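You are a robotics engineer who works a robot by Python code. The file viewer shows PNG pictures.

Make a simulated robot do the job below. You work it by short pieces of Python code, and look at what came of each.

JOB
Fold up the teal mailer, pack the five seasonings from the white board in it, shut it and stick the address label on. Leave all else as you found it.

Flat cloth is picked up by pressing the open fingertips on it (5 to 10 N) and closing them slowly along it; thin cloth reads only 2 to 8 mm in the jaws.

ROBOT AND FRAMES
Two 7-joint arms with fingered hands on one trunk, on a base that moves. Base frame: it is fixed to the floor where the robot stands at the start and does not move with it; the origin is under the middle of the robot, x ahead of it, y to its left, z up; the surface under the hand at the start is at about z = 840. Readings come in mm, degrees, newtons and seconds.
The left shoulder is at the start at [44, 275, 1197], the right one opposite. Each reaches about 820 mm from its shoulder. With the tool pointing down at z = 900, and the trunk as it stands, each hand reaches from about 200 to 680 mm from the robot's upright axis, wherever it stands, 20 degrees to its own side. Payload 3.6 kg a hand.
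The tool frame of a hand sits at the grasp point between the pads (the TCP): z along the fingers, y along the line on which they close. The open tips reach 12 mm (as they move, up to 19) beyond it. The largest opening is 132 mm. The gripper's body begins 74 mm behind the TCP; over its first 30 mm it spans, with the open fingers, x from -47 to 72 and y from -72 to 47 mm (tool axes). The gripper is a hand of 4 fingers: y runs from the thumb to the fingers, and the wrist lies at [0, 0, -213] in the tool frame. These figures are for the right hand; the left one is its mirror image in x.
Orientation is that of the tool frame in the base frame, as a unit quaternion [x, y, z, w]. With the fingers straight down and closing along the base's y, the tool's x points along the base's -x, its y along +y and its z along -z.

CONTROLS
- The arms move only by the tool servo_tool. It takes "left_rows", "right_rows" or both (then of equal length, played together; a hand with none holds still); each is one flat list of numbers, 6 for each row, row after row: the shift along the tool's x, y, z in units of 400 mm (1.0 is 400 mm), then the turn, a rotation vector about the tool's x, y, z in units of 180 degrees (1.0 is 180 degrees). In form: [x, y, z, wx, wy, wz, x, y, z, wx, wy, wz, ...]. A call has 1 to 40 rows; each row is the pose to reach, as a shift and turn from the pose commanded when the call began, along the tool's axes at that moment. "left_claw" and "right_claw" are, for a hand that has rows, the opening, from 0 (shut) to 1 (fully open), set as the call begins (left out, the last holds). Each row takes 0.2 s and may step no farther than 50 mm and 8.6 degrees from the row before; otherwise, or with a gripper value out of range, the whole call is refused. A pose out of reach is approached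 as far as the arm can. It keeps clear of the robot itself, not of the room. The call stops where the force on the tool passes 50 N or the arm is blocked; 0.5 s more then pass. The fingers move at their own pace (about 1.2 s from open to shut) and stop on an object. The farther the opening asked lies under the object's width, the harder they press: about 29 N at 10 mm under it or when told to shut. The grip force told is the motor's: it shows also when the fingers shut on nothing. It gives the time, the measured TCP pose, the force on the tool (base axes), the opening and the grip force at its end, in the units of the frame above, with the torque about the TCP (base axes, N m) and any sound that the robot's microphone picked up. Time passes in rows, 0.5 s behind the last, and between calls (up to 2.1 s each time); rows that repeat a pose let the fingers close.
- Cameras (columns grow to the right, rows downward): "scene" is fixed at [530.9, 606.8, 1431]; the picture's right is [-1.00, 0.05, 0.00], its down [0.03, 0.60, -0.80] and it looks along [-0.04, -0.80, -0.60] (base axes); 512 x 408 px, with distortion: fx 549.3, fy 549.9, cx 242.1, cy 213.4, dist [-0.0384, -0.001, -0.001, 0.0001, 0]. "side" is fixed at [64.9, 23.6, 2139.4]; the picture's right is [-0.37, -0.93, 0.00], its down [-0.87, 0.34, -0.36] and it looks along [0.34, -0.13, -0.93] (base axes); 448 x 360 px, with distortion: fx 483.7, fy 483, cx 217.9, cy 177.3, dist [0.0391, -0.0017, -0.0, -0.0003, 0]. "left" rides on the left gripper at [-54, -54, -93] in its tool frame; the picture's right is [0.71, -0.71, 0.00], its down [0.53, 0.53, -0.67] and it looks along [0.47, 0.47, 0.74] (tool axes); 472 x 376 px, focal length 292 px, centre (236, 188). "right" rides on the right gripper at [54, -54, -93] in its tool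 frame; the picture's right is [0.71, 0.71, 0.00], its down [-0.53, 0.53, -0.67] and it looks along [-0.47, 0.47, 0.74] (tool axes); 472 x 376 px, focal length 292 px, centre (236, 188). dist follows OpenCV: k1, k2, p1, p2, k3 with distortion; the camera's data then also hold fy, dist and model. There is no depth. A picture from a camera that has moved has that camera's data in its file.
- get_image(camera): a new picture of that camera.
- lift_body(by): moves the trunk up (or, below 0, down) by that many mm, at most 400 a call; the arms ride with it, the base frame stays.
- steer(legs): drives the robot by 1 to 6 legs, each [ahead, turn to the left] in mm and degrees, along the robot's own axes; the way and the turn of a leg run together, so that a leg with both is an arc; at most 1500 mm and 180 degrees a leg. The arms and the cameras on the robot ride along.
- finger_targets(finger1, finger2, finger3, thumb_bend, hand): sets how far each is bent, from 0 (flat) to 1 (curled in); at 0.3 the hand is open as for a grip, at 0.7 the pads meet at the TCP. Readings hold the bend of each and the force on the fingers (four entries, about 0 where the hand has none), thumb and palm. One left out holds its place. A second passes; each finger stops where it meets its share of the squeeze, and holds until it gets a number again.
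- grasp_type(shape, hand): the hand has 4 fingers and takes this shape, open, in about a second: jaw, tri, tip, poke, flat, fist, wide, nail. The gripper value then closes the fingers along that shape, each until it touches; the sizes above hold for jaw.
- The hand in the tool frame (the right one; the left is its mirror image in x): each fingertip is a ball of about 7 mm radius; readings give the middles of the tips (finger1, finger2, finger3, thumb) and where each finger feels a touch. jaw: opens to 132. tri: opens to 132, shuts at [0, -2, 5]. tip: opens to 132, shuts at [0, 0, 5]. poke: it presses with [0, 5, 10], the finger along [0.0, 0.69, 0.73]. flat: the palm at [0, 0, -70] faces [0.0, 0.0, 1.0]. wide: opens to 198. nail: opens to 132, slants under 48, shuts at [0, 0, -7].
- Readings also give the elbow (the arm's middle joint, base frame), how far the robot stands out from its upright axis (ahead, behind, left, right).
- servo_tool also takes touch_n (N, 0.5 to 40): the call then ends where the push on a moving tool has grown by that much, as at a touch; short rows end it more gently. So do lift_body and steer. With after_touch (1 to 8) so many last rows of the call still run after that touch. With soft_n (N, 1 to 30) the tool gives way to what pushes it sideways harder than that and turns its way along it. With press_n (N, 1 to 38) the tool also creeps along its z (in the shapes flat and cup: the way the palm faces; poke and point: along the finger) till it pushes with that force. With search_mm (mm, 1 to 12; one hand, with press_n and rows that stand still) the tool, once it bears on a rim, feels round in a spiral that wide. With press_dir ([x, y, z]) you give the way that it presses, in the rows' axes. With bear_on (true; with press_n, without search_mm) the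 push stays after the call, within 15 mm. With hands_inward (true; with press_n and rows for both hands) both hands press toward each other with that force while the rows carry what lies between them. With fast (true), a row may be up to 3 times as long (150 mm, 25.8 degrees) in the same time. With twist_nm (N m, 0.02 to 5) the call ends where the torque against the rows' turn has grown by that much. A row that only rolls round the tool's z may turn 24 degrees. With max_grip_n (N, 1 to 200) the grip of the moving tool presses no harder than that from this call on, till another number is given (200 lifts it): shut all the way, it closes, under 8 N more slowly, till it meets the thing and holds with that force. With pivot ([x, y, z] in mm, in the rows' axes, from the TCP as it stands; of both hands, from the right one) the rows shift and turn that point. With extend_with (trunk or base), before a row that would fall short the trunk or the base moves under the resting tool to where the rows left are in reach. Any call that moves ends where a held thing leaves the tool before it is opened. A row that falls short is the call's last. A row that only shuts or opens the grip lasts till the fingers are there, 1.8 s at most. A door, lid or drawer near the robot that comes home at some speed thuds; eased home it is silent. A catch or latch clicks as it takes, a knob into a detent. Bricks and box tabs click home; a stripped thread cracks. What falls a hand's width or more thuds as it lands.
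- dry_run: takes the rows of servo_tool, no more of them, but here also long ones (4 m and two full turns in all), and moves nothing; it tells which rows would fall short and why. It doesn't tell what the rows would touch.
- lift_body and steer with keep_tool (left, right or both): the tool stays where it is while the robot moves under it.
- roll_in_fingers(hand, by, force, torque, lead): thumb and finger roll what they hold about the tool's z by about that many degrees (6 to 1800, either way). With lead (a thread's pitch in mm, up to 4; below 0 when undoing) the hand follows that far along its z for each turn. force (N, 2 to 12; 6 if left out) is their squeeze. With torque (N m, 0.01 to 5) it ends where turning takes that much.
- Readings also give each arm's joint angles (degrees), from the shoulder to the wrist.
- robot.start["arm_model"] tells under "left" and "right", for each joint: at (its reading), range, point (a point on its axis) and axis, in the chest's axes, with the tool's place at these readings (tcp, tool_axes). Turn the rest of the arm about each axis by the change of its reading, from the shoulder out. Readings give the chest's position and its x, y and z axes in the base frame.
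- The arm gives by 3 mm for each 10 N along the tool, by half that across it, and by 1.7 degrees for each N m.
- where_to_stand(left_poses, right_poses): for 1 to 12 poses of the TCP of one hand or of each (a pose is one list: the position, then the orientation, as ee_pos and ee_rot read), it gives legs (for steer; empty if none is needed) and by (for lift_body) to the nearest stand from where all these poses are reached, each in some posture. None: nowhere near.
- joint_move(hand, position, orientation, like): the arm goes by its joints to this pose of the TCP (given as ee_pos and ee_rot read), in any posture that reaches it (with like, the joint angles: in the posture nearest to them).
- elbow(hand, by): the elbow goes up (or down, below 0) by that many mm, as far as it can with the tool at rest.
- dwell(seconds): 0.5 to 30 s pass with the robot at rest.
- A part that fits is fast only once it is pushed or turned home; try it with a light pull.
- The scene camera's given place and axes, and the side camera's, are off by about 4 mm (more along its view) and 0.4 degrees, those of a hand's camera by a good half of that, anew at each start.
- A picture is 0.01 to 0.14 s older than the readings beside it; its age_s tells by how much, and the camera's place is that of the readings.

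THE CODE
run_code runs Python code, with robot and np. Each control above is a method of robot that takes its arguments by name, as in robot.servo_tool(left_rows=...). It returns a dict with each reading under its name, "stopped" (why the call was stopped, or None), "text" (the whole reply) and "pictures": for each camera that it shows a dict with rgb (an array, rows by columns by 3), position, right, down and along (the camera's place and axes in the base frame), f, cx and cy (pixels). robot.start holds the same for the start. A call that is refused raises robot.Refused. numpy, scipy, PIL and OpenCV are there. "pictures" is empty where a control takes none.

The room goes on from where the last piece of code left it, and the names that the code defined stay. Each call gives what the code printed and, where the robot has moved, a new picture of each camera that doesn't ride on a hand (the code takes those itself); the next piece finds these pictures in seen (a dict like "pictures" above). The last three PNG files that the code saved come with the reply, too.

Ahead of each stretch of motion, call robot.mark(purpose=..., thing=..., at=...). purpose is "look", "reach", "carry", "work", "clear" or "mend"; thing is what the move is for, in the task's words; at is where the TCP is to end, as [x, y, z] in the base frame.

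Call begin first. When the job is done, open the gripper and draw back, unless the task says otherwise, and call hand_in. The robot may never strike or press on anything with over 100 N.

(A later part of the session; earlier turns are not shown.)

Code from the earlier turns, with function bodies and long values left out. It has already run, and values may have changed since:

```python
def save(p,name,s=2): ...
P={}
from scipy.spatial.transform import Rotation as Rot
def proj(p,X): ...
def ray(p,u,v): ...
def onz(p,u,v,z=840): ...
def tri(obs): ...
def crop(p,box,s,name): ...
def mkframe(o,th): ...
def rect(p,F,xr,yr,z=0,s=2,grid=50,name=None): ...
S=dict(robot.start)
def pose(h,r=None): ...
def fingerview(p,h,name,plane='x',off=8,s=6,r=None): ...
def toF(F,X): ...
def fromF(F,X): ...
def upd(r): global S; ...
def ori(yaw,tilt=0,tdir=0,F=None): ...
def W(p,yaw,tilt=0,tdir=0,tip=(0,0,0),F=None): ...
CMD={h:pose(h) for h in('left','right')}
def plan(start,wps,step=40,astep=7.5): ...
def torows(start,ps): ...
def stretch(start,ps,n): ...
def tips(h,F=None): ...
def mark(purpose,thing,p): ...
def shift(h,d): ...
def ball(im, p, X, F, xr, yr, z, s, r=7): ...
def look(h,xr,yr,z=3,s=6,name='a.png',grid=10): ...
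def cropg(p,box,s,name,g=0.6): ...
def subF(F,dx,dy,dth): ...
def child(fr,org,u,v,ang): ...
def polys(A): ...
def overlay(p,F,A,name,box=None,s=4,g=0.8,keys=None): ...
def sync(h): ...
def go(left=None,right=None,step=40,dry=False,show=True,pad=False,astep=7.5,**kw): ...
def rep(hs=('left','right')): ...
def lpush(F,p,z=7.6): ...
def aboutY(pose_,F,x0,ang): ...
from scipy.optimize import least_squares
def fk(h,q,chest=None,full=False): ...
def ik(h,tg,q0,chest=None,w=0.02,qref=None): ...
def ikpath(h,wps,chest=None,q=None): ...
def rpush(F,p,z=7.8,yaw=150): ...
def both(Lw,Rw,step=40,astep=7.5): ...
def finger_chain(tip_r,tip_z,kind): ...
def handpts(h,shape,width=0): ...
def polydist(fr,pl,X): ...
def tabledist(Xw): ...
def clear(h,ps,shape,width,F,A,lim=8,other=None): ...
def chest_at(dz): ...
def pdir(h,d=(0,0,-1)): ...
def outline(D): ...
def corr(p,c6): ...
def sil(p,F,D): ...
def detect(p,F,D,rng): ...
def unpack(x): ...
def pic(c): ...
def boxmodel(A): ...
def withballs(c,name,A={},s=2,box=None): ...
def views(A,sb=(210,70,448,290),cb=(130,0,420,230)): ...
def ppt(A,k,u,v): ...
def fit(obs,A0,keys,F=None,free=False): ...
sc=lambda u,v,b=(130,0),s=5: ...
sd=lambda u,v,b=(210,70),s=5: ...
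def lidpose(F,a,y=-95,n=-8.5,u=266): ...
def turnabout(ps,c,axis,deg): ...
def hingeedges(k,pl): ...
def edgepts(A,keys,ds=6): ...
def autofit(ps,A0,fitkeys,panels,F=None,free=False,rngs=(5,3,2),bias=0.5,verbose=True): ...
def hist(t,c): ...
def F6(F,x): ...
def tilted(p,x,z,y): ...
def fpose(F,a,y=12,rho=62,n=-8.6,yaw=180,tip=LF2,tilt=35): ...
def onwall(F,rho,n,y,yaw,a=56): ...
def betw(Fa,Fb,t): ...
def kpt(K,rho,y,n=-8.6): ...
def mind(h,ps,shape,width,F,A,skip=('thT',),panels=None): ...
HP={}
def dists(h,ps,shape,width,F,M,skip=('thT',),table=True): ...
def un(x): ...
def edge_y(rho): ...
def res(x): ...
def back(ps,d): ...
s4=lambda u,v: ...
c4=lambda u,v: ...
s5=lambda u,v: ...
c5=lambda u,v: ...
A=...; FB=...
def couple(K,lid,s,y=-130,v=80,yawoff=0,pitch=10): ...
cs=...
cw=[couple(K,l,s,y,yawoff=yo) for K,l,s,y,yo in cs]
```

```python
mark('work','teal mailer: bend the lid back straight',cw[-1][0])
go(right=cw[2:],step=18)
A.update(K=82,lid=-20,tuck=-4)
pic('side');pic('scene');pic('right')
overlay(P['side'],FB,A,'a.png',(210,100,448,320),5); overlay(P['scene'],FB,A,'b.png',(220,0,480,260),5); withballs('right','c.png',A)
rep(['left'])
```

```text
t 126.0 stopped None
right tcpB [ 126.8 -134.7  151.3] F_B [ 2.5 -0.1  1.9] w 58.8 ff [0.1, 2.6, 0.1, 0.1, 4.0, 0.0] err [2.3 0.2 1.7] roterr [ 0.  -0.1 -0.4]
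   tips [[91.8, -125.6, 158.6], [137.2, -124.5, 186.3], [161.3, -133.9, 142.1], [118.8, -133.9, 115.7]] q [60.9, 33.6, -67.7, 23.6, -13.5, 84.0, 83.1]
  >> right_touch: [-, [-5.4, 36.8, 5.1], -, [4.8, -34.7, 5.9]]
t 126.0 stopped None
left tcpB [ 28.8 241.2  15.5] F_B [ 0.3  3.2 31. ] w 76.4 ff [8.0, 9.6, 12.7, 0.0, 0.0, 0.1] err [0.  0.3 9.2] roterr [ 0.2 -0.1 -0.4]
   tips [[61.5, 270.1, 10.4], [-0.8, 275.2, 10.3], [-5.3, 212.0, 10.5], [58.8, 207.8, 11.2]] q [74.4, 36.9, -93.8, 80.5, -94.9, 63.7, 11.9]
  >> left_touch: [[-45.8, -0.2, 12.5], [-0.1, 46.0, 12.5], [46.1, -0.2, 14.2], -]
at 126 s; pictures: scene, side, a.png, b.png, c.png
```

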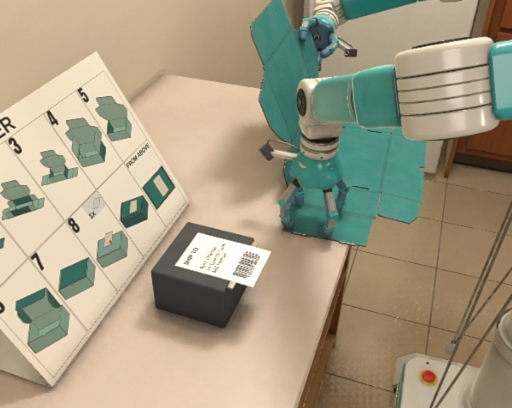

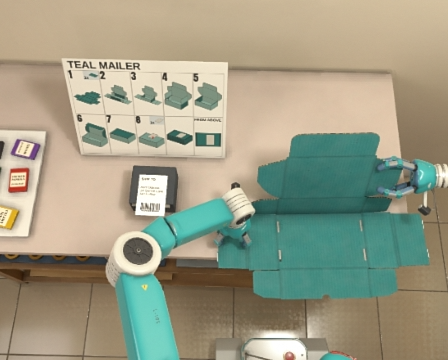

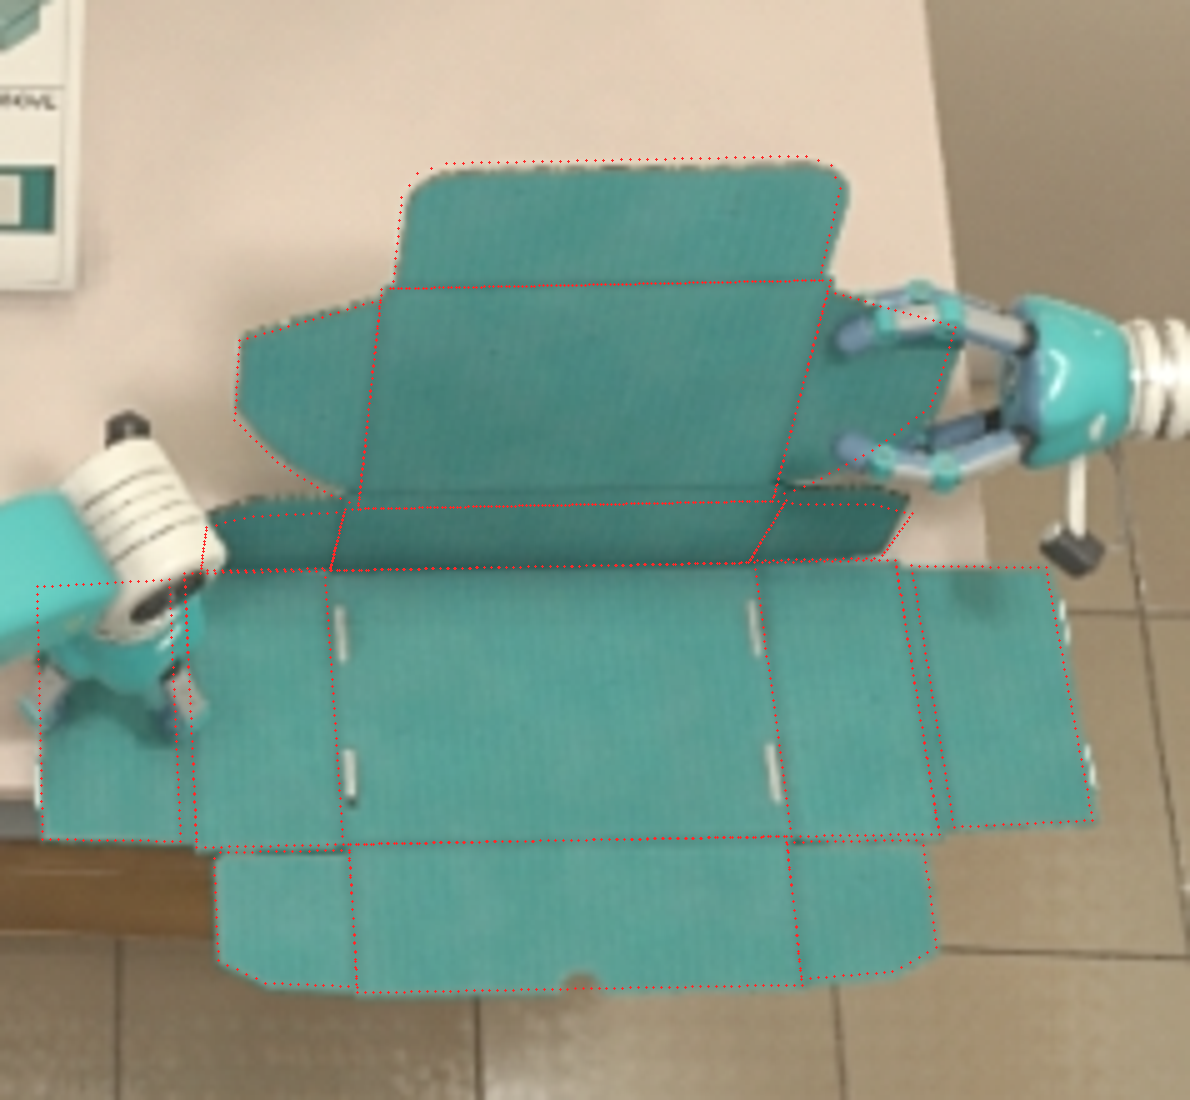

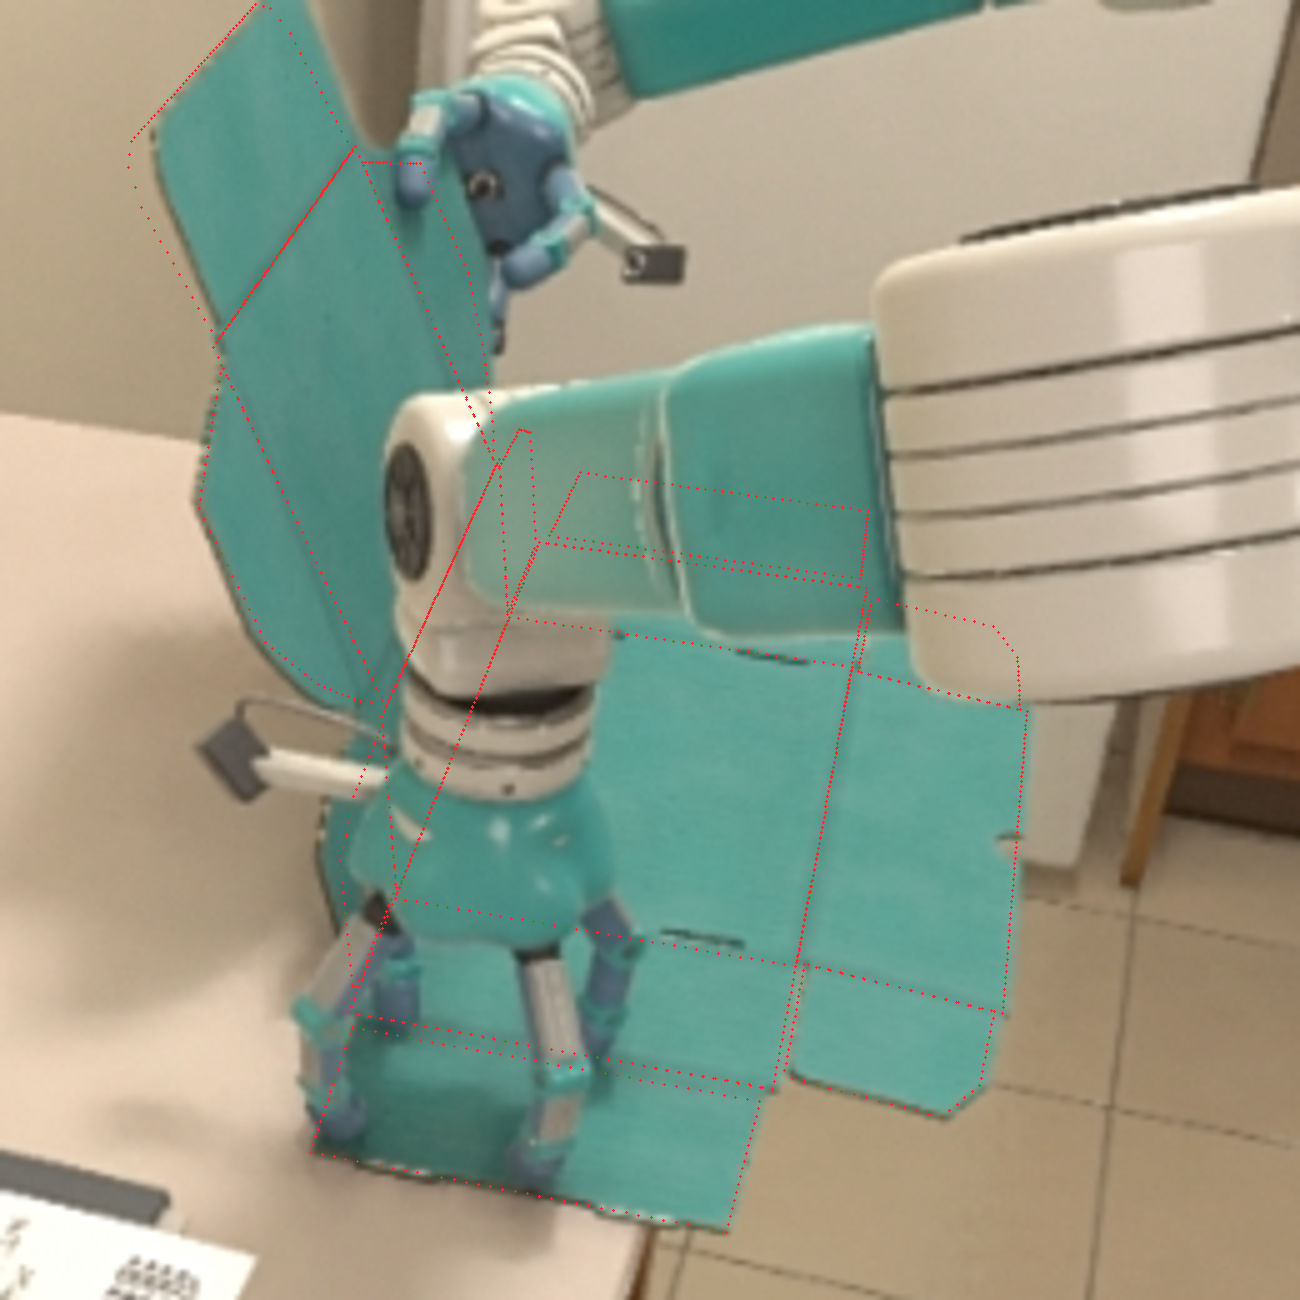

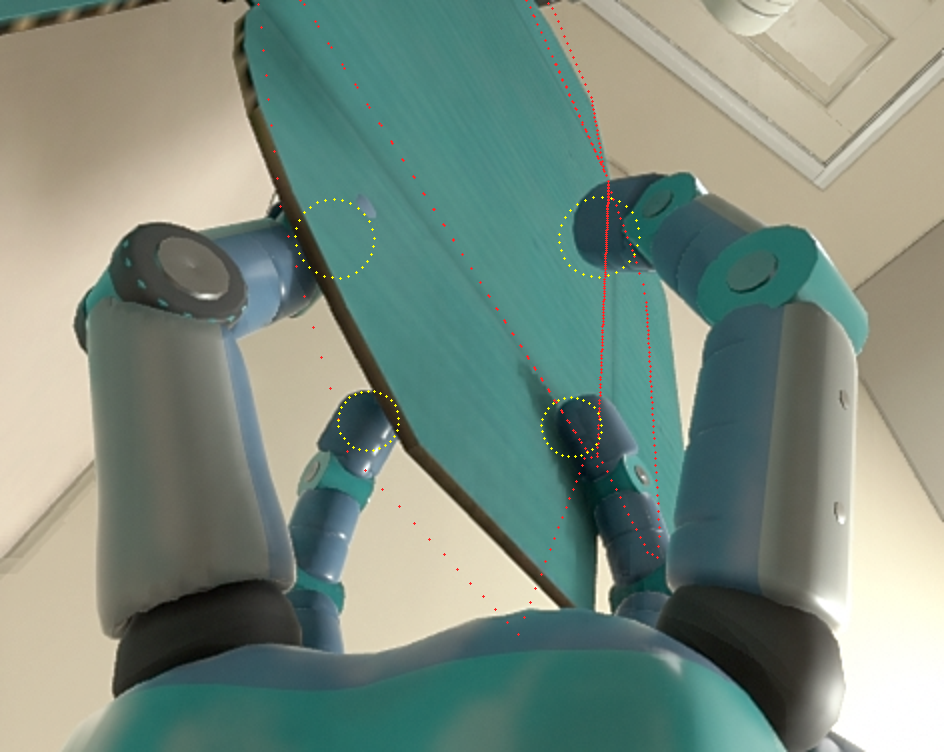

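```python
A=autofit([P['side'],P['scene']],dict(A,K=76,lid=-9),['K','lid','tuck','dR'],['eKR','dL','dR','tuck'],rngs=(4,3,2))
o,U,V,N=boxmodel(A)['dR'][0]
print([(round((t-o)@U,1),round((t-o)@V,1),round((t-o)@N,1)) for t in tips('right')], S['right_wrist_torque'])
withballs('right','c.png',A)
```

```text
{'K': 74.1, 'lid': -7.1, 'tuck': -1.7, 'dR': 9.5} [] [84, 57] rms 0.36
[(np.float64(21.6), np.float64(73.8), np.float64(34.6)), (np.float64(15.4), np.float64(117.0), np.float64(4.3)), (np.float64(18.2), np.float64(85.8), np.float64(-36.2)), (np.float64(23.0), np.float64(44.9), np.float64(-7.7))] [-0.2, -0.22, 0.06]
at 126 s; pictures: c.png
```

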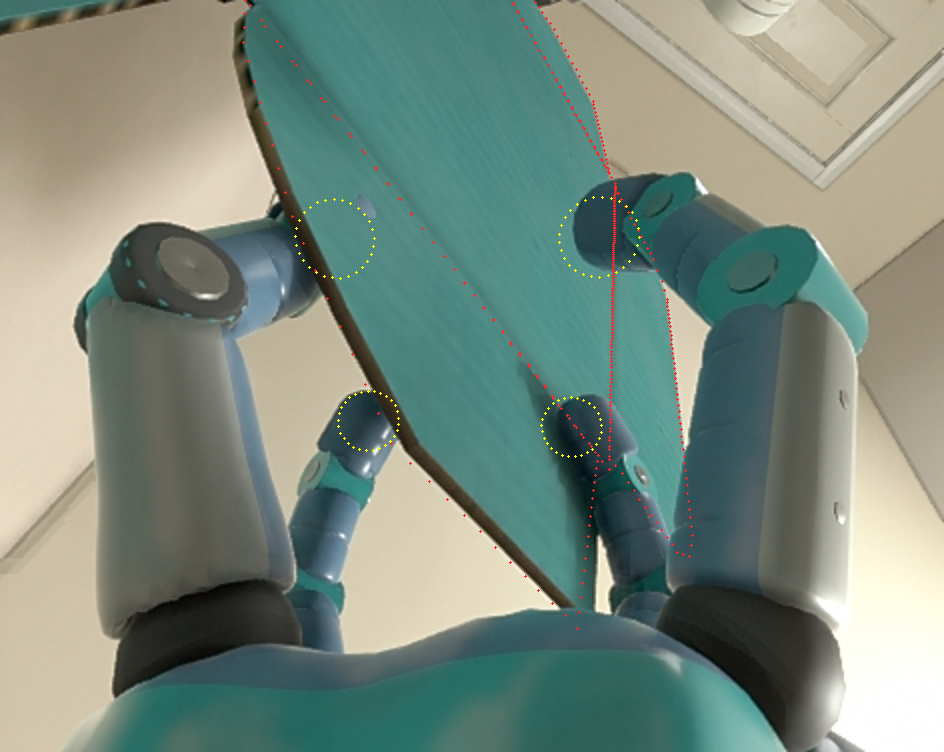

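```python
c2=[couple(K,l,14,-130,yawoff=3) for K,l in((89,-30),(95,-40))]
go(right=c2,dry=True)
go(right=c2,step=10,astep=4)
A=autofit([pic('side'),pic('scene')],dict(A,K=85,lid=-24),['K','lid','tuck','dR'],['eKR','dL','dR','tuck'],rngs=(5,3,2))
o,U,V,N=boxmodel(A)['dR'][0]
print([(round((t-o)@U,1),round((t-o)@V,1),round((t-o)@N,1)) for t in tips('right')], S['right_wrist_torque'])
overlay(P['side'],FB,A,'a.png',(210,100,448,320),5); rep(['left'])
```

```text
2 rows every row is in reach []
t 126.8 stopped None
right tcpB [ 116.7 -135.5  148.7] F_B [ 3.4 -0.2  4.2] w 59.4 ff [0.0, 3.0, 0.0, 0.0, 4.0, 0.0] err [ 1.3 -0.6  3.7] roterr [-0.1 -0.4 -0.4]
   tips [[82.8, -126.4, 160.0], [131.3, -125.5, 182.1], [149.9, -134.8, 135.6], [103.8, -135.0, 115.1]] q [59.6, 36.0, -68.4, 28.8, -13.1, 82.1, 89.8]
  >> right_touch: [-, [-4.9, 36.0, 3.8], -, [4.9, -36.0, 6.2]]
{'K': 85.8, 'lid': -25.6, 'tuck': -1.1, 'dR': 11.9} [] [85, 65] rms 0.41
[(np.float64(24.3), np.float64(70.9), np.float64(35.6)), (np.float64(17.0), np.float64(114.1), np.float64(5.5)), (np.float64(18.0), np.float64(83.1), np.float64(-34.9)), (np.float64(24.4), np.float64(42.4), np.float64(-5.8))] [-0.19, -0.19, 0.03]
t 126.8 stopped None
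left tcpB [ 28.8 241.1  15.5] F_B [-1.1  3.3 30.7] w 76.3 ff [10.3, 8.0, 12.8, 0.1, 0.1, 0.1] err [-0.   0.2  9.2] roterr [ 0.  -0.3 -0.5]
   tips [[61.5, 269.9, 10.4], [-0.8, 275.1, 10.1], [-5.5, 211.9, 10.5], [58.7, 207.6, 11.4]] q [74.4, 36.9, -93.8, 80.5, -95.0, 63.6, 11.8]
  >> left_touch: [[-44.7, 0.1, 14.0], [0.6, 46.6, 13.4], [46.4, -0.3, 11.9], -]
at 127 s; pictures: scene, side, a.png
```

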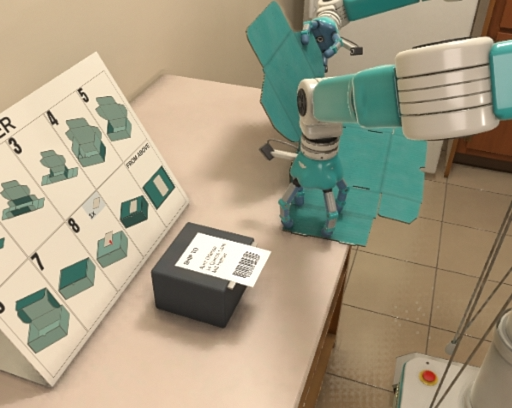

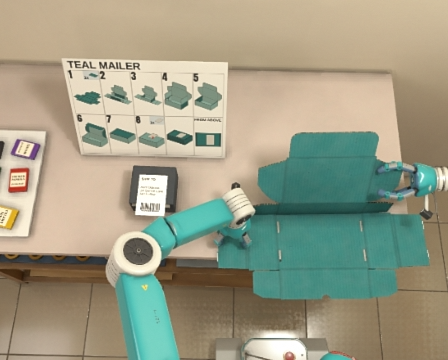

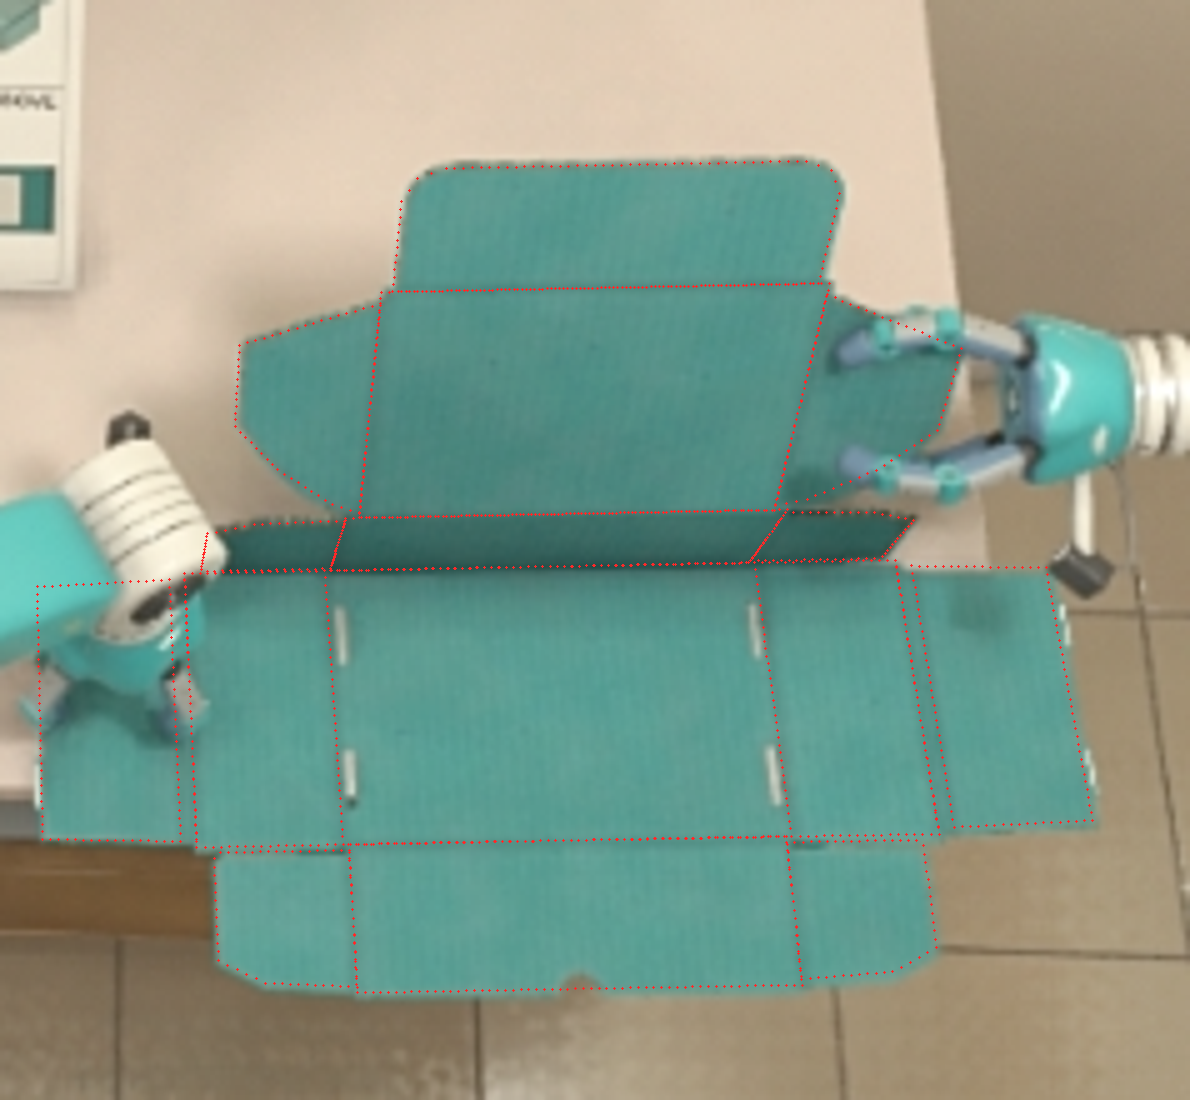

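```python
c3=[couple(88,-18,22,-130,yawoff=3),couple(86,-3,42,-135,yawoff=2)]
mark('clear','teal mailer: ease off the lid',c3[-1][0])
go(right=c3,step=15)
A=autofit([pic('side'),pic('scene')],dict(A,K=85,lid=-3,dR=2),['K','lid','tuck','dR'],['eKR','dL','dR','tuck'],rngs=(8,5,3,2))
o,U,V,N=boxmodel(A)['dR'][0]
print(np.round([((t-o)@U,(t-o)@V,(t-o)@N) for t in tips('right')],1))
overlay(P['side'],FB,A,'a.png',(210,100,448,320),5); pic('right'); withballs('right','c.png',A)
```

```text
t 129.0 stopped None
right tcpB [  92.2 -139.7  160.1] F_B [0.9 0.  0. ] w 59.4 ff [0.1, 0.0, 0.4, 0.1, 0.1, 0.0] err [0.7 0.2 1.1] roterr [-0.1 -0.1 -0.3]
   tips [[62.7, -137.4, 138.1], [70.9, -128.4, 188.3], [121.4, -132.4, 179.4], [112.9, -140.7, 129.1]] q [53.4, 43.4, -58.6, 46.3, -21.4, 76.3, 39.2]
{'K': 77.5, 'lid': -0.1, 'tuck': -1.8, 'dR': 8.8} [] [74, 51] rms 0.51
[[ 33.6  53.   38.3]
 [ 25.2 103.7  42.5]
 [ 21.3 106.   -8.7]
 [ 29.1  55.  -12.5]]
at 129 s; pictures: scene, side, a.png, c.png
```

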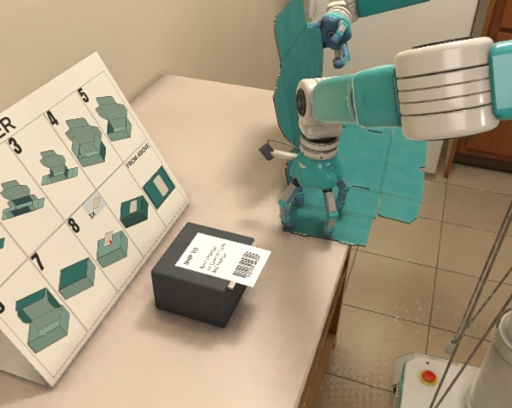

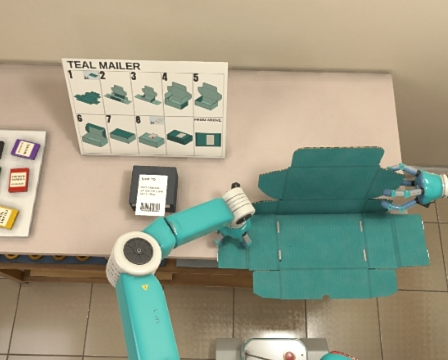

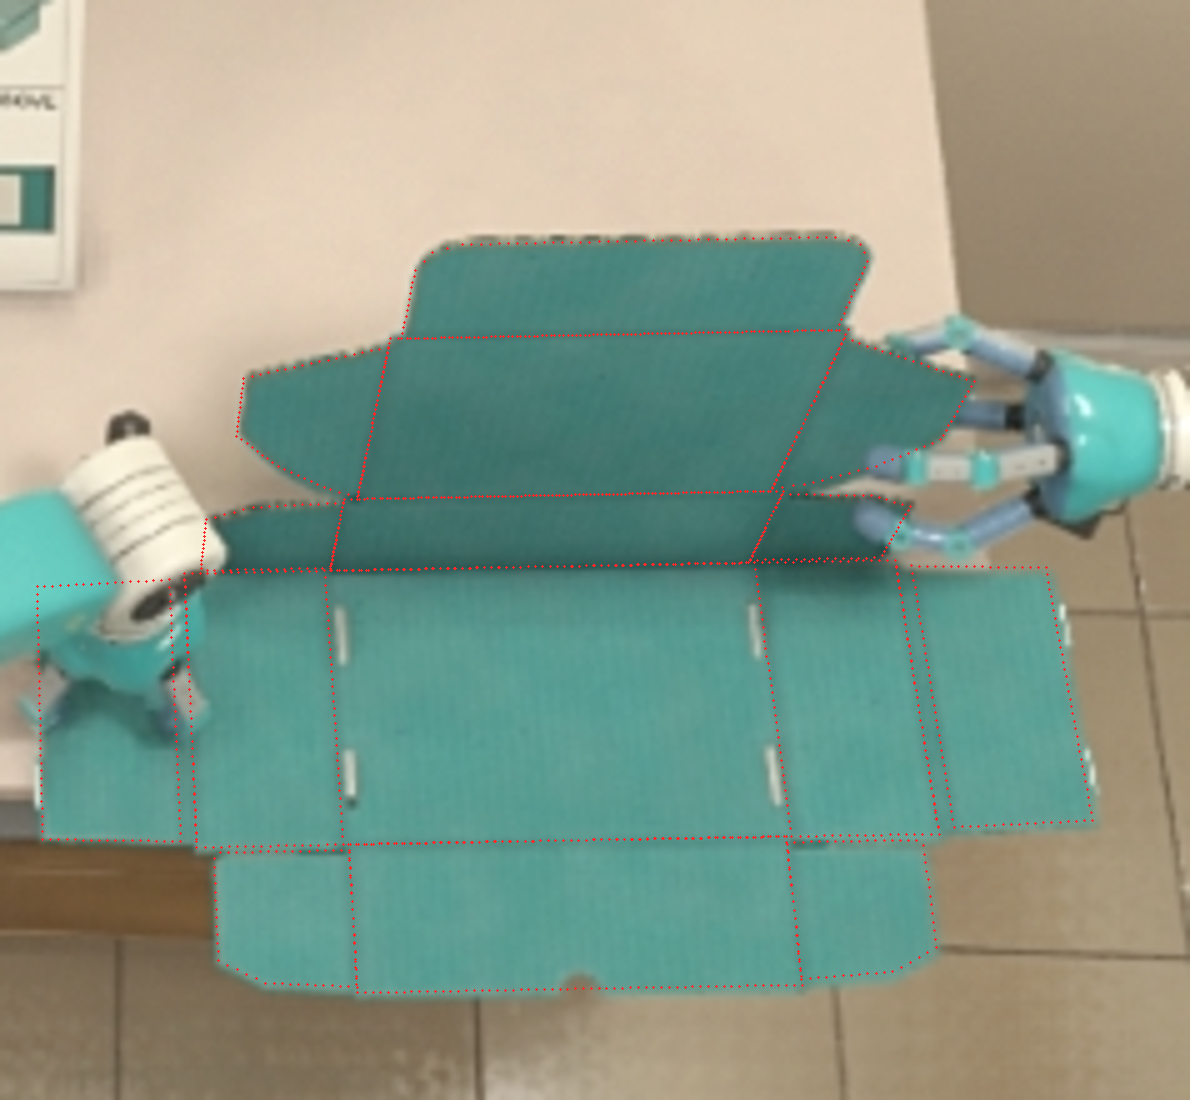

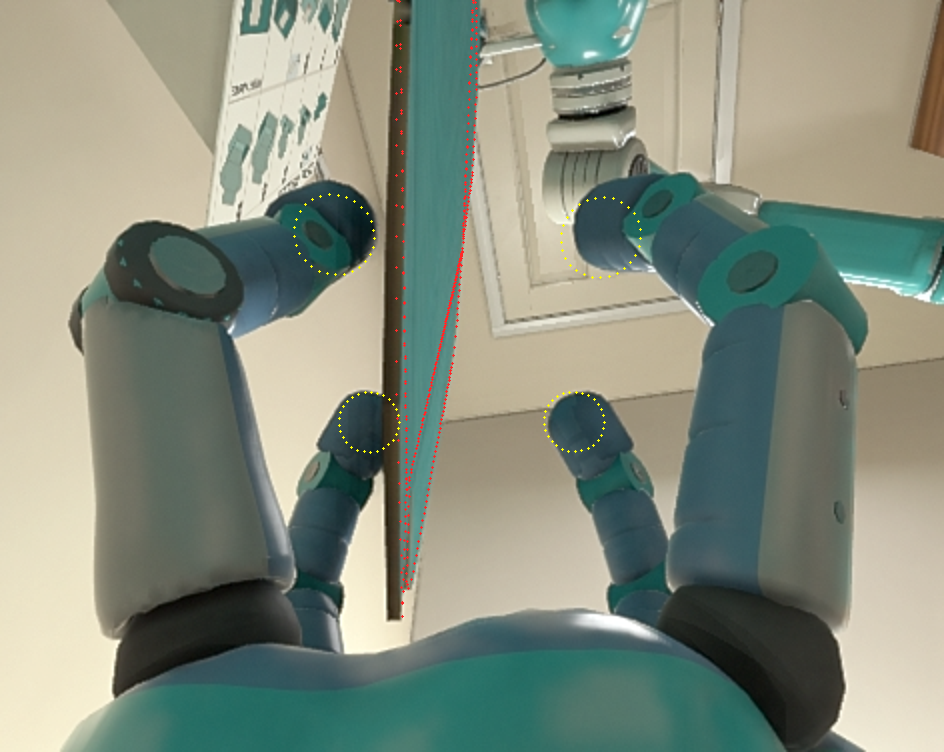

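```python
def ppn(A,k,u,v,n):
    o,U,V,N=boxmodel(A)[k][0]; return o+u*U+v*V+n*N
def gethp(h,shape,width):
    if (h,shape,width) not in HP: HP[(h,shape,width)]=handpts(h,shape,width)
    return HP[(h,shape,width)]
def otherpts(h,ps,shape,width):
    n,X,r_=gethp(h,shape,width); return X@ps[1].T+ps[0],r_
def optarc(h,shape,width,fing,tip,states,panel,x0,uvw=(0.3,0.3),n=-8.2,other=None,reach=578,rmin=300,smooth=0.15,tiltmax=88,nfev=40,margin=7,skipp=(),oriw=0.0,uvt=None):
    names,X,rad=gethp(h,shape,width); names=np.array(names); x0=np.array(x0,float); uvt=x0[:,3:] if uvt is None else np.array(uvt,float)
    own=np.array([q.startswith(fing) for q in names]); isT=names==fing+'T'; big=(names=='cam')|(names=='body')
    Ms=[boxmodel(a) for a in states]; shd=fk(h,S[h+'_joint angles'],None,True)[2][1]; rb=np.array(S['robot x, y, heading'][:2])
    pan=[panel]*len(states) if isinstance(panel,str) else panel
    def one(i,v):
        o,U,V,N=Ms[i][pan[i]][0]; return W(o+v[3]*U+v[4]*V+n*N,v[0],v[1],v[2],tip=tip)
    def loc(i,v):
        ps=one(i,v); Xw=X@ps[1].T+ps[0]; XF=toF(FB,Xw); out=[]
        d=np.min([polydist(fr,pl,XF) for k,(fr,pl) in Ms[i].items() if k!=pan[i] and k not in skipp],0)-rad; out.append(np.maximum(np.where(isT,3,margin+5*big)-d,0))
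        d=polydist(*Ms[i][pan[i]],XF)-rad; out.append(np.maximum(np.where(isT,-3,np.where(own,1,margin+5*big))-d,0))
        out.append(np.maximum(np.where(big,20,np.where(isT,4,8))-(tabledist(Xw)-rad),0))
        if other is not None: out.append(np.maximum(18-((np.linalg.norm(Xw[:,None]-other[0][None],axis=2)-other[1][None]).min(1)-rad),0))
        wr=ps[0]-213*ps[1][:,2]
        out.append([max(np.linalg.norm(wr-shd)-reach,0),max(rmin-np.linalg.norm(wr[:2]-rb),0)*0.3,max(v[1]-tiltmax,0)*0.5,(v[3]-uvt[i,0])*uvw[0],(v[4]-uvt[i,1])*uvw[1]]); out.append((v[:3]-x0[i,:3])*oriw)
        return np.concatenate(out),ps
    N_=len(states)
    def full(x,cache=None):
        v=x.reshape(-1,5); L=[loc(i,v[i]) for i in range(N_)] if cache is None else cache
        sm=[np.degrees(Rot.from_matrix(L[i][1][1]@L[i-1][1][1].T).as_rotvec())*smooth for i in range(1,N_)]
        return np.concatenate([l[0] for l in L]+sm),L
    def jac(x):
        r0,L=full(x); J=np.zeros((len(r0),len(x)))
        for j in range(len(x)):
            xx=x.copy(); xx[j]+=0.05; L2=list(L); L2[j//5]=loc(j//5,xx.reshape(-1,5)[j//5]); J[:,j]=(full(xx,L2)[0]-r0)/0.05
        return J
    s=least_squares(lambda x:full(x)[0],x0.ravel(),jac=jac,max_nfev=nfev); v=s.x.reshape(-1,5); pss=[one(i,v[i]) for i in range(N_)]
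    print('cost %.0f'%s.cost)
    for i in range(N_): print({k:round(float(a)) for k,a in states[i].items() if abs(a)>0.5},np.round(v[i]),round(np.linalg.norm(pss[i][0]-213*pss[i][1][:,2]-shd)),clear(h,pss[i],shape,width,FB,states[i],6))
    return pss,v
OL=otherpts('left',pose('left'),'jaw',76)
Fs=[-5,15,35,55,75,95,115,135]
st=[{'K':70,'F':f} for f in Fs]
x0=[[135,60-i*3,225,64,20] for i in range(8)]
farc,fv=optarc('right','jaw',60,'f1',(37,0,5),st,'F',x0,uvw=(0.6,0.05),other=OL)
ikpath('right',farc); rb=S['robot x, y, heading']; print(toF(FB,[rb[0],rb[1],840]))
```

```text
cost 1
{'K': 70, 'F': -5} [127.  82. 228.  64.   7.] 393 F/f1T:0 F/f1b:1 F/f1c:1
{'K': 70, 'F': 15} [127.  78. 230.  64.  13.] 366 F/f1T:0 F/f1c:2 F/f1b:4
{'K': 70, 'F': 35} [126.  75. 230.  64.  16.] 343 F/f1T:0 F/f1c:4
{'K': 70, 'F': 55} [126.  72. 230.  64.  20.] 331 F/f1T:0 F/f1c:5
{'K': 70, 'F': 75} [126.  70. 230.  64.  20.] 329 F/f1T:0 F/f1c:6
{'K': 70, 'F': 95} [126.  68. 230.  64.  20.] 338 F/f1T:0
{'K': 70, 'F': 115} [126.  66. 230.  64.  20.] 355 F/f1T:0 F/f1c:6
{'K': 70, 'F': 135} [126.  66. 230.  64.  20.] 376 F/f1T:0 F/f1c:5
0 [ -8.  32. -45. 109. -57.   3.  -5.] err 0 0 elbow [-593. -393.  129.]
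1 [  4.  41. -58. 116. -45. -12.  -7.] err 0 0 elbow [-534. -432.  154.]
2 [ 13.  45. -65. 122. -34. -22. -10.] err 0 0 elbow [-488. -447.  175.]
3 [ 21.  47. -68. 125. -24. -28. -12.] err 0 0 elbow [-449. -449.  194.]
4 [ 28.  48. -70. 125. -16. -31. -14.] err 0 0 elbow [-418. -449.  212.]
5 [ 34.  48. -71. 123.  -9. -32. -15.] err 0 0 elbow [-394. -445.  227.]
6 [ 37.  47. -71. 119.  -5. -30. -16.] err 0 0 elbow [-378. -439.  236.]
7 [ 39.  46. -72. 114.  -2. -27. -17.] err 0 0 elbow [-368. -432.  238.]
[-458.2   80.9    0. ]
at 129 s; pictures: none, as the robot has not moved
```

```python
x0=[[135,62,225,70,5],[135,58,225,66,10],[135,54,225,64,15],[135,50,225,64,20],[135,46,225,64,20],[135,42,225,63,20],[135,40,225,62,20],[135,40,225,62,20]]
farc,fv=optarc('right','jaw',60,'f1',(37,0,5),st,'F',x0,uvw=(0.4,0.05),other=OL,oriw=0.15)
T1=(37,0,5)
f0=W(ppn(st[0],'F',fv[0,3],fv[0,4],-13),*fv[0,:3],tip=T1); f00=W(ppn(st[0],'F',100,fv[0,4]-20,-15),*fv[0,:3],tip=T1); f000=W([-185,-50,40],*fv[0,:3],tip=T1)
out1=shift('right',[0,-75,0]); mid=W([-60,-190,150],140,65,250)
path=[out1,mid,f000,f00,f0]
for p_ in plan(CMD['right'],path,25): print(np.round(toF(FB,p_[0])),clear('right',p_,'jaw',60,FB,dict(A,K=72),14))
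ikpath('right',path+farc); go(right=path+farc,dry=True)
```

```text
cost 9
{'K': 70, 'F': -5} [133.  69. 228.  75. -14.] 353 F/f1T:-1 F/f1c:0 F/f1b:2
{'K': 70, 'F': 15} [132.  65. 226.  67. -17.] 326 F/f1T:0 F/f1c:0 F/f1b:1
{'K': 70, 'F': 35} [134.  56. 228.  64.  -1.] 309 F/f1T:0 F/f1c:1 F/f1b:2
{'K': 70, 'F': 55} [134.  51. 228.  64.  14.] 310 F/f1T:0 F/f1c:2 F/f1b:5
{'K': 70, 'F': 75} [135.  47. 226.  64.  20.] 321 F/f1T:0 F/f1c:4
{'K': 70, 'F': 95} [135.  43. 225.  63.  20.] 339 F/f1T:0 F/f1c:6
{'K': 70, 'F': 115} [135.  41. 225.  62.  20.] 362 F/f1T:0
{'K': 70, 'F': 135} [135.  41. 225.  62.  20.] 383 F/f1T:0
[  91. -165.  159.] dR/f3b:-9 dR/f3c:-7 dR/f3T:-5 dR/thT:-5 dR/thc:-1 dR/thb:5 dR/f3a:12
[  91. -190.  159.] dR/f3T:-4 dR/f3c:4 dR/thT:10 dR/f3b:12
[  91. -215.  159.] 
[  70. -211.  158.] 
[  48. -208.  156.] 
[  27. -204.  155.] 
[   5. -201.  154.] 
[ -17. -197.  153.] 
[ -38. -194.  151.] 
[ -60. -190.  150.] 
[ -75. -172.  141.] 
[ -89. -154.  132.] 
[-104. -136.  122.] 
[-119. -118.  113.] 
[-133. -100.  104.] 
[-148.  -82.   95.] 
[-162.  -64.   85.] 
[-177.  -46.   76.] 
[-174.  -40.   55.] 
[-170.  -35.   35.] 
[-167.  -30.   14.] F/thT:5 F/thc:8 F/thb:11
[-154.  -20.   16.] F/thT:6 F/f1T:8 F/thc:9 F/f1c:12 F/thb:12
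[-142.  -10.   18.] F/f1T:3 F/f1c:3 F/f1b:5 F/thT:7 F/thc:10 F/cam:11 eFR/cam:12
0 [ 58.  40. -63.  21. -18.  96.  33.] err 0 0 elbow [-291. -382.  300.]
1 [ 27.  81. -53. 110. -28.  31.  17.] err 0 0 elbow [-473. -544.  358.]
2 [ 13.  61. -72. 135. -40. -30.  -9.] err 0 0 elbow [-503. -503.  235.]
3 [  8.  51. -69. 121. -48. -22.  -6.] err 0 0 elbow [-520. -471.  191.]
4 [ 14.  48. -71. 119. -42. -25.  -9.] err 0 0 elbow [-488. -457.  185.]
5 [ 14.  48. -71. 120. -40. -25. -10.] err 0 0 elbow [-487. -459.  187.]
6 [ 21.  51. -75. 126. -28. -35. -16.] err 0 0 elbow [-456. -465.  206.]
7 [ 36.  49. -79. 130.  -4. -46. -25.] err 0 0 elbow [-389. -447.  234.]
8 [ 43.  45. -78. 129.   8. -53. -29.] err 0 0 elbow [-353. -424.  247.]
9 [ 48.  42. -77. 127.  17. -58. -32.] err 0 0 elbow [-329. -406.  259.]
10 [ 52.  41. -76. 123.  25. -59. -36.] err 0 0 elbow [-313. -396.  273.]
11 [ 55.  40. -75. 118.  30. -57. -39.] err 0 0 elbow [-305. -388.  280.]
12 [ 55.  39. -75. 112.  33. -54. -42.] err 0 0 elbow [-301. -382.  279.]
24 rows every row is in reach []
at 129 s; pictures: scene, side
```

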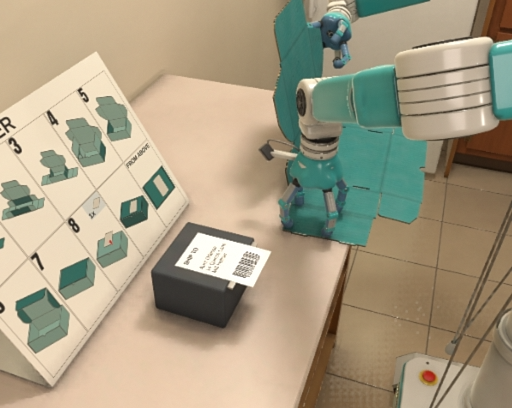

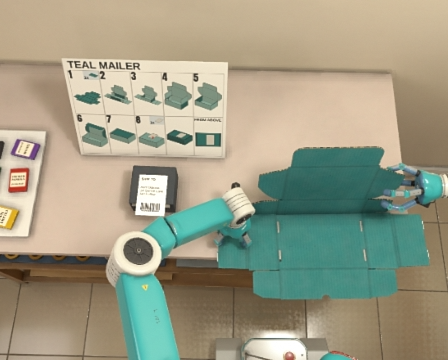

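```python
x0=[[128,68,218,72,38],[128,62,218,66,38],[128,56,218,64,36],[130,50,220,64,34],[132,46,222,64,32],[135,42,225,63,30],[135,40,225,62,30],[135,40,225,62,30]]
T1=(45,0,5)
farc,fv=optarc('right','jaw',76,'f1',T1,st,'F',x0,uvw=(0.6,0.3),other=OL,oriw=0.12,margin=12,rmin=270)
f0=W(ppn(st[0],'F',fv[0,3],fv[0,4],-12),*fv[0,:3],tip=T1); f00=W(ppn(st[0],'F',98,fv[0,4]-18,-15),*fv[0,:3],tip=T1); f000=W([-185,-25,35],*fv[0,:3],tip=T1)
path=[out1,mid,f000,f00,f0]
for p_ in plan(mid,path[2:],20): print(np.round(toF(FB,p_[0])),clear('right',p_,'jaw',76,FB,dict(A,K=72),14))
ikpath('right',path+farc); go(right=path+farc,dry=True,step=25)
```

```text
cost 12
{'K': 70, 'F': -5} [123.  82. 227.  73.  37.] 388 F/f1T:0 F/f1c:0 F/f1b:2
{'K': 70, 'F': 15} [116.  74. 225.  67.  37.] 351 F/f1T:0 F/f1b:1 F/f1c:1
{'K': 70, 'F': 35} [121.  60. 224.  64.  35.] 318 F/f1T:0 F/f1c:1 F/f1b:2
{'K': 70, 'F': 55} [127.  53. 223.  64.  34.] 314 F/f1T:0 F/f1c:2 F/f1b:4
{'K': 70, 'F': 75} [130.  48. 224.  64.  32.] 324 F/f1T:0 F/f1c:4
{'K': 70, 'F': 95} [133.  44. 225.  63.  30.] 344 F/f1T:0 F/f1c:5
{'K': 70, 'F': 115} [134.  42. 225.  62.  30.] 367 F/f1T:0
{'K': 70, 'F': 135} [134.  41. 225.  62.  30.] 388 F/f1T:0
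[ -71. -176.  144.] 
[ -81. -161.  137.] 
[ -92. -147.  131.] 
[-102. -132.  124.] 
[-113. -118.  118.] 
[-123. -104.  111.] 
[-134.  -89.  105.] 
[-144.  -75.   98.] 
[-155.  -60.   92.] 
[-165.  -46.   85.] 
[-176.  -31.   79.] 
[-173.  -20.   65.] 
[-170.   -9.   50.] 
[-167.    2.   36.] 
[-164.   13.   22.] F/thT:5 F/thb:7 F/thc:7 F/tha:13
[-151.   22.   24.] F/f1T:7 F/thT:7 F/thc:8 F/thb:9 F/f1c:11 F/tha:14
[-139.   31.   27.] F/f1T:3 F/f1c:3 F/f1b:5 F/thT:8 F/thc:9 F/thb:10
0 [ 58.  40. -63.  21. -18.  96.  33.] err 0 0 elbow [-291. -382.  300.]
1 [ 27.  81. -53. 110. -28.  31.  17.] err 0 0 elbow [-473. -544.  358.]
2 [-12.  44. -47. 126. -52.  -6.  -5.] err 0 0 elbow [-616. -449.  170.]
3 [-13.  30. -46. 112. -56.   2. -10.] err 0 0 elbow [-626. -380.  127.]
4 [ -6.  29. -50. 110. -53.  -4.  -9.] err 0 0 elbow [-587. -380.  122.]
5 [ -6.  30. -51. 111. -53.  -5.  -9.] err 0 0 elbow [-584. -383.  123.]
6 [  7.  37. -62. 120. -31. -26. -14.] err 0 0 elbow [-515. -415.  145.]
7 [ 24.  38. -69. 127.  -7. -50. -27.] err 0 0 elbow [-431. -411.  172.]
8 [ 33.  37. -69. 128.   5. -61. -34.] err 0 0 elbow [-385. -398.  193.]
9 [ 40.  36. -68. 126.  16. -64. -38.] err 0 0 elbow [-353. -388.  215.]
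10 [ 45.  36. -67. 121.  25. -63. -42.] err 0 0 elbow [-330. -383.  237.]
11 [ 49.  36. -68. 116.  30. -61. -45.] err 0 0 elbow [-317. -375.  248.]
12 [ 50.  35. -68. 111.  33. -58. -48.] err 0 0 elbow [-311. -369.  252.]
36 rows every row is in reach []
at 129 s; pictures: scene, side
```

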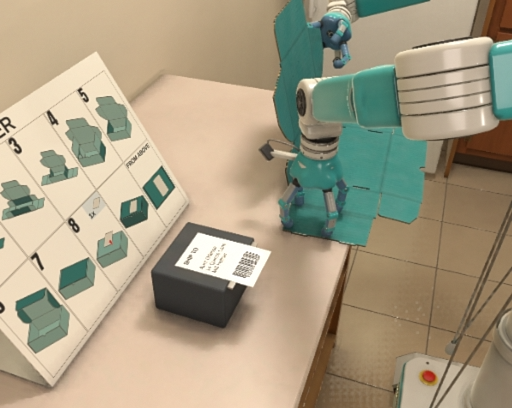

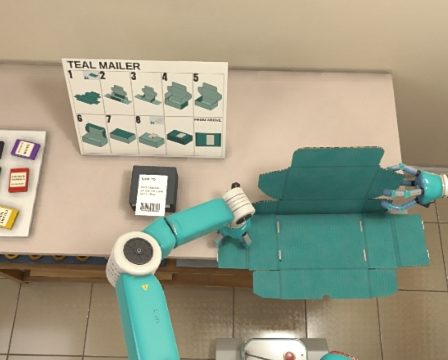

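```python
mark('reach','teal mailer: under the front wall',f0[0])
go(right=[out1+(25,),mid,f000,f00+(20,),f0+(14,)],right_claw=76/132)
A=autofit([pic('side'),pic('scene')],dict(A,K=72),['K','lid'],['eKR','dL','dR','tuck'],rngs=(8,5,3,2))
overlay(P['side'],FB,A,'a.png',(210,110,448,350),4); pic('right'); withballs('right','c.png',A)
```

```text
t 133.8 stopped None
right tcpB [-136.9   31.9   28.2] F_B [ 1.2 -0.7 -0.6] w 75.5 ff [0.0, 0.1, 0.0, 0.1, 0.1, 0.0] err [2.2 1.4 1.2] roterr [-0.1  0.1 -0.5]
   tips [[-145.6, 38.0, -14.6], [-162.8, 66.0, 37.3], [-120.9, 32.5, 70.8], [-103.2, 4.6, 16.5]] q [-5.8, 29.7, -50.9, 110.6, -52.6, -5.2, -9.1]
{'K': 69.3, 'lid': 0.4} [] [97, 68] rms 0.41
at 134 s; pictures: scene, side, a.png, c.png
```

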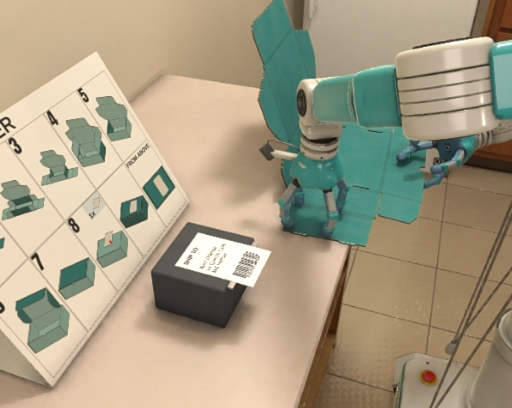

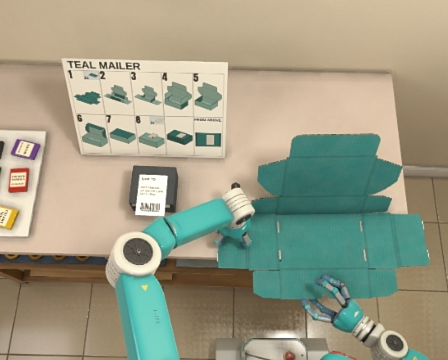

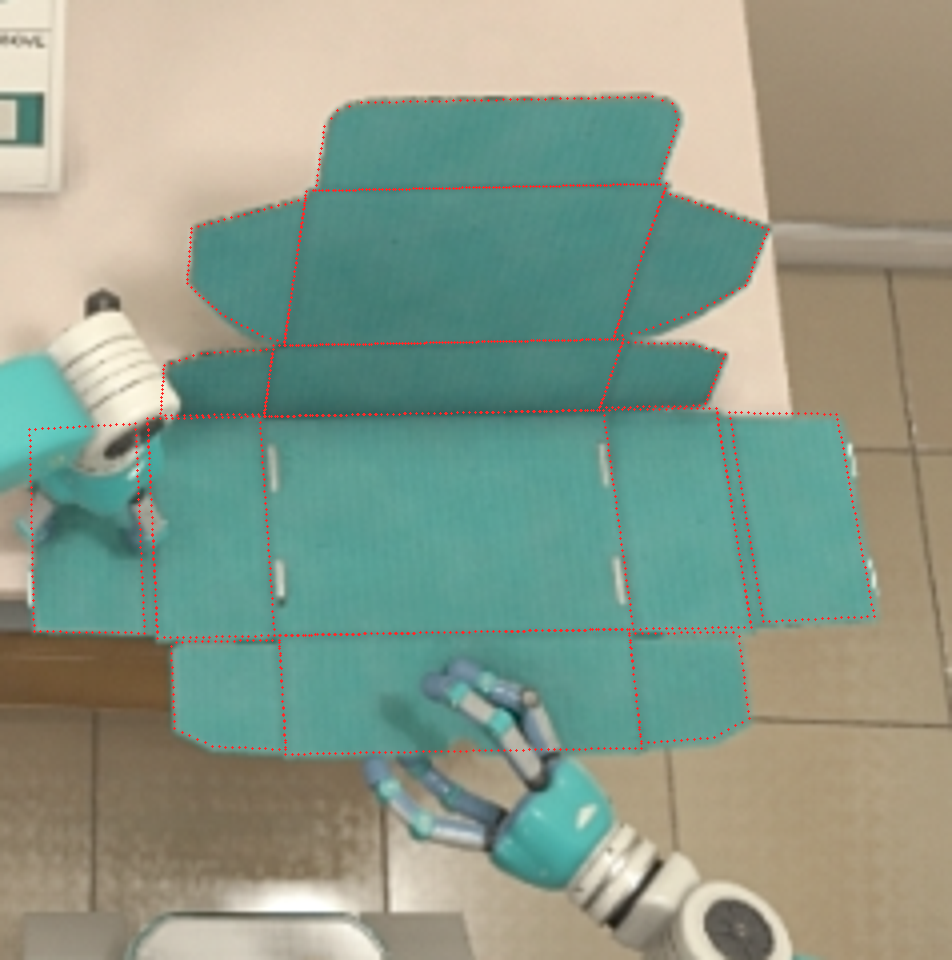

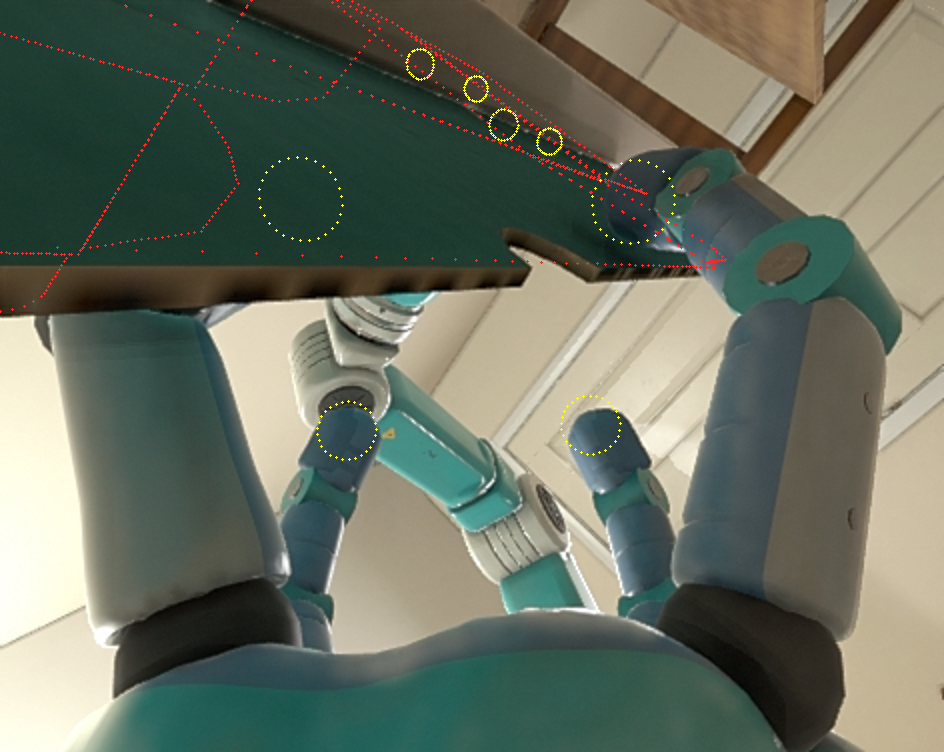

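```python
mark('work','teal mailer: fold the front wall up and over',farc[-1][0])
go(right=farc,step=14)
A['F']=135
pic('side');pic('scene');pic('right')
overlay(P['side'],FB,A,'a.png',(210,150,448,340),5); overlay(P['scene'],FB,A,'b.png',(260,80,480,260),5); withballs('right','c.png',A)
```

```text
t 137.5 stopped None
right tcpB [-18.1  51.1  86.5] F_B [-2.9  0.3  0.9] w 74.6 ff [3.4, 0.0, 0.0, 0.0, 0.0, 0.0] err [-1.6 -0.1  2. ] roterr [ 0.1  0.4 -0.5]
   tips [[-37.6, 32.8, 56.4], [-46.1, 84.5, 82.7], [9.1, 76.8, 112.5], [15.3, 21.3, 81.9]] q [56.9, 37.1, -75.3, 111.9, 32.9, -55.3, -39.6]
  >> right_touch: [[42.5, -4.4, 11.5], -, -, -]
at 137 s; pictures: scene, side, a.png, b.png, c.png
```

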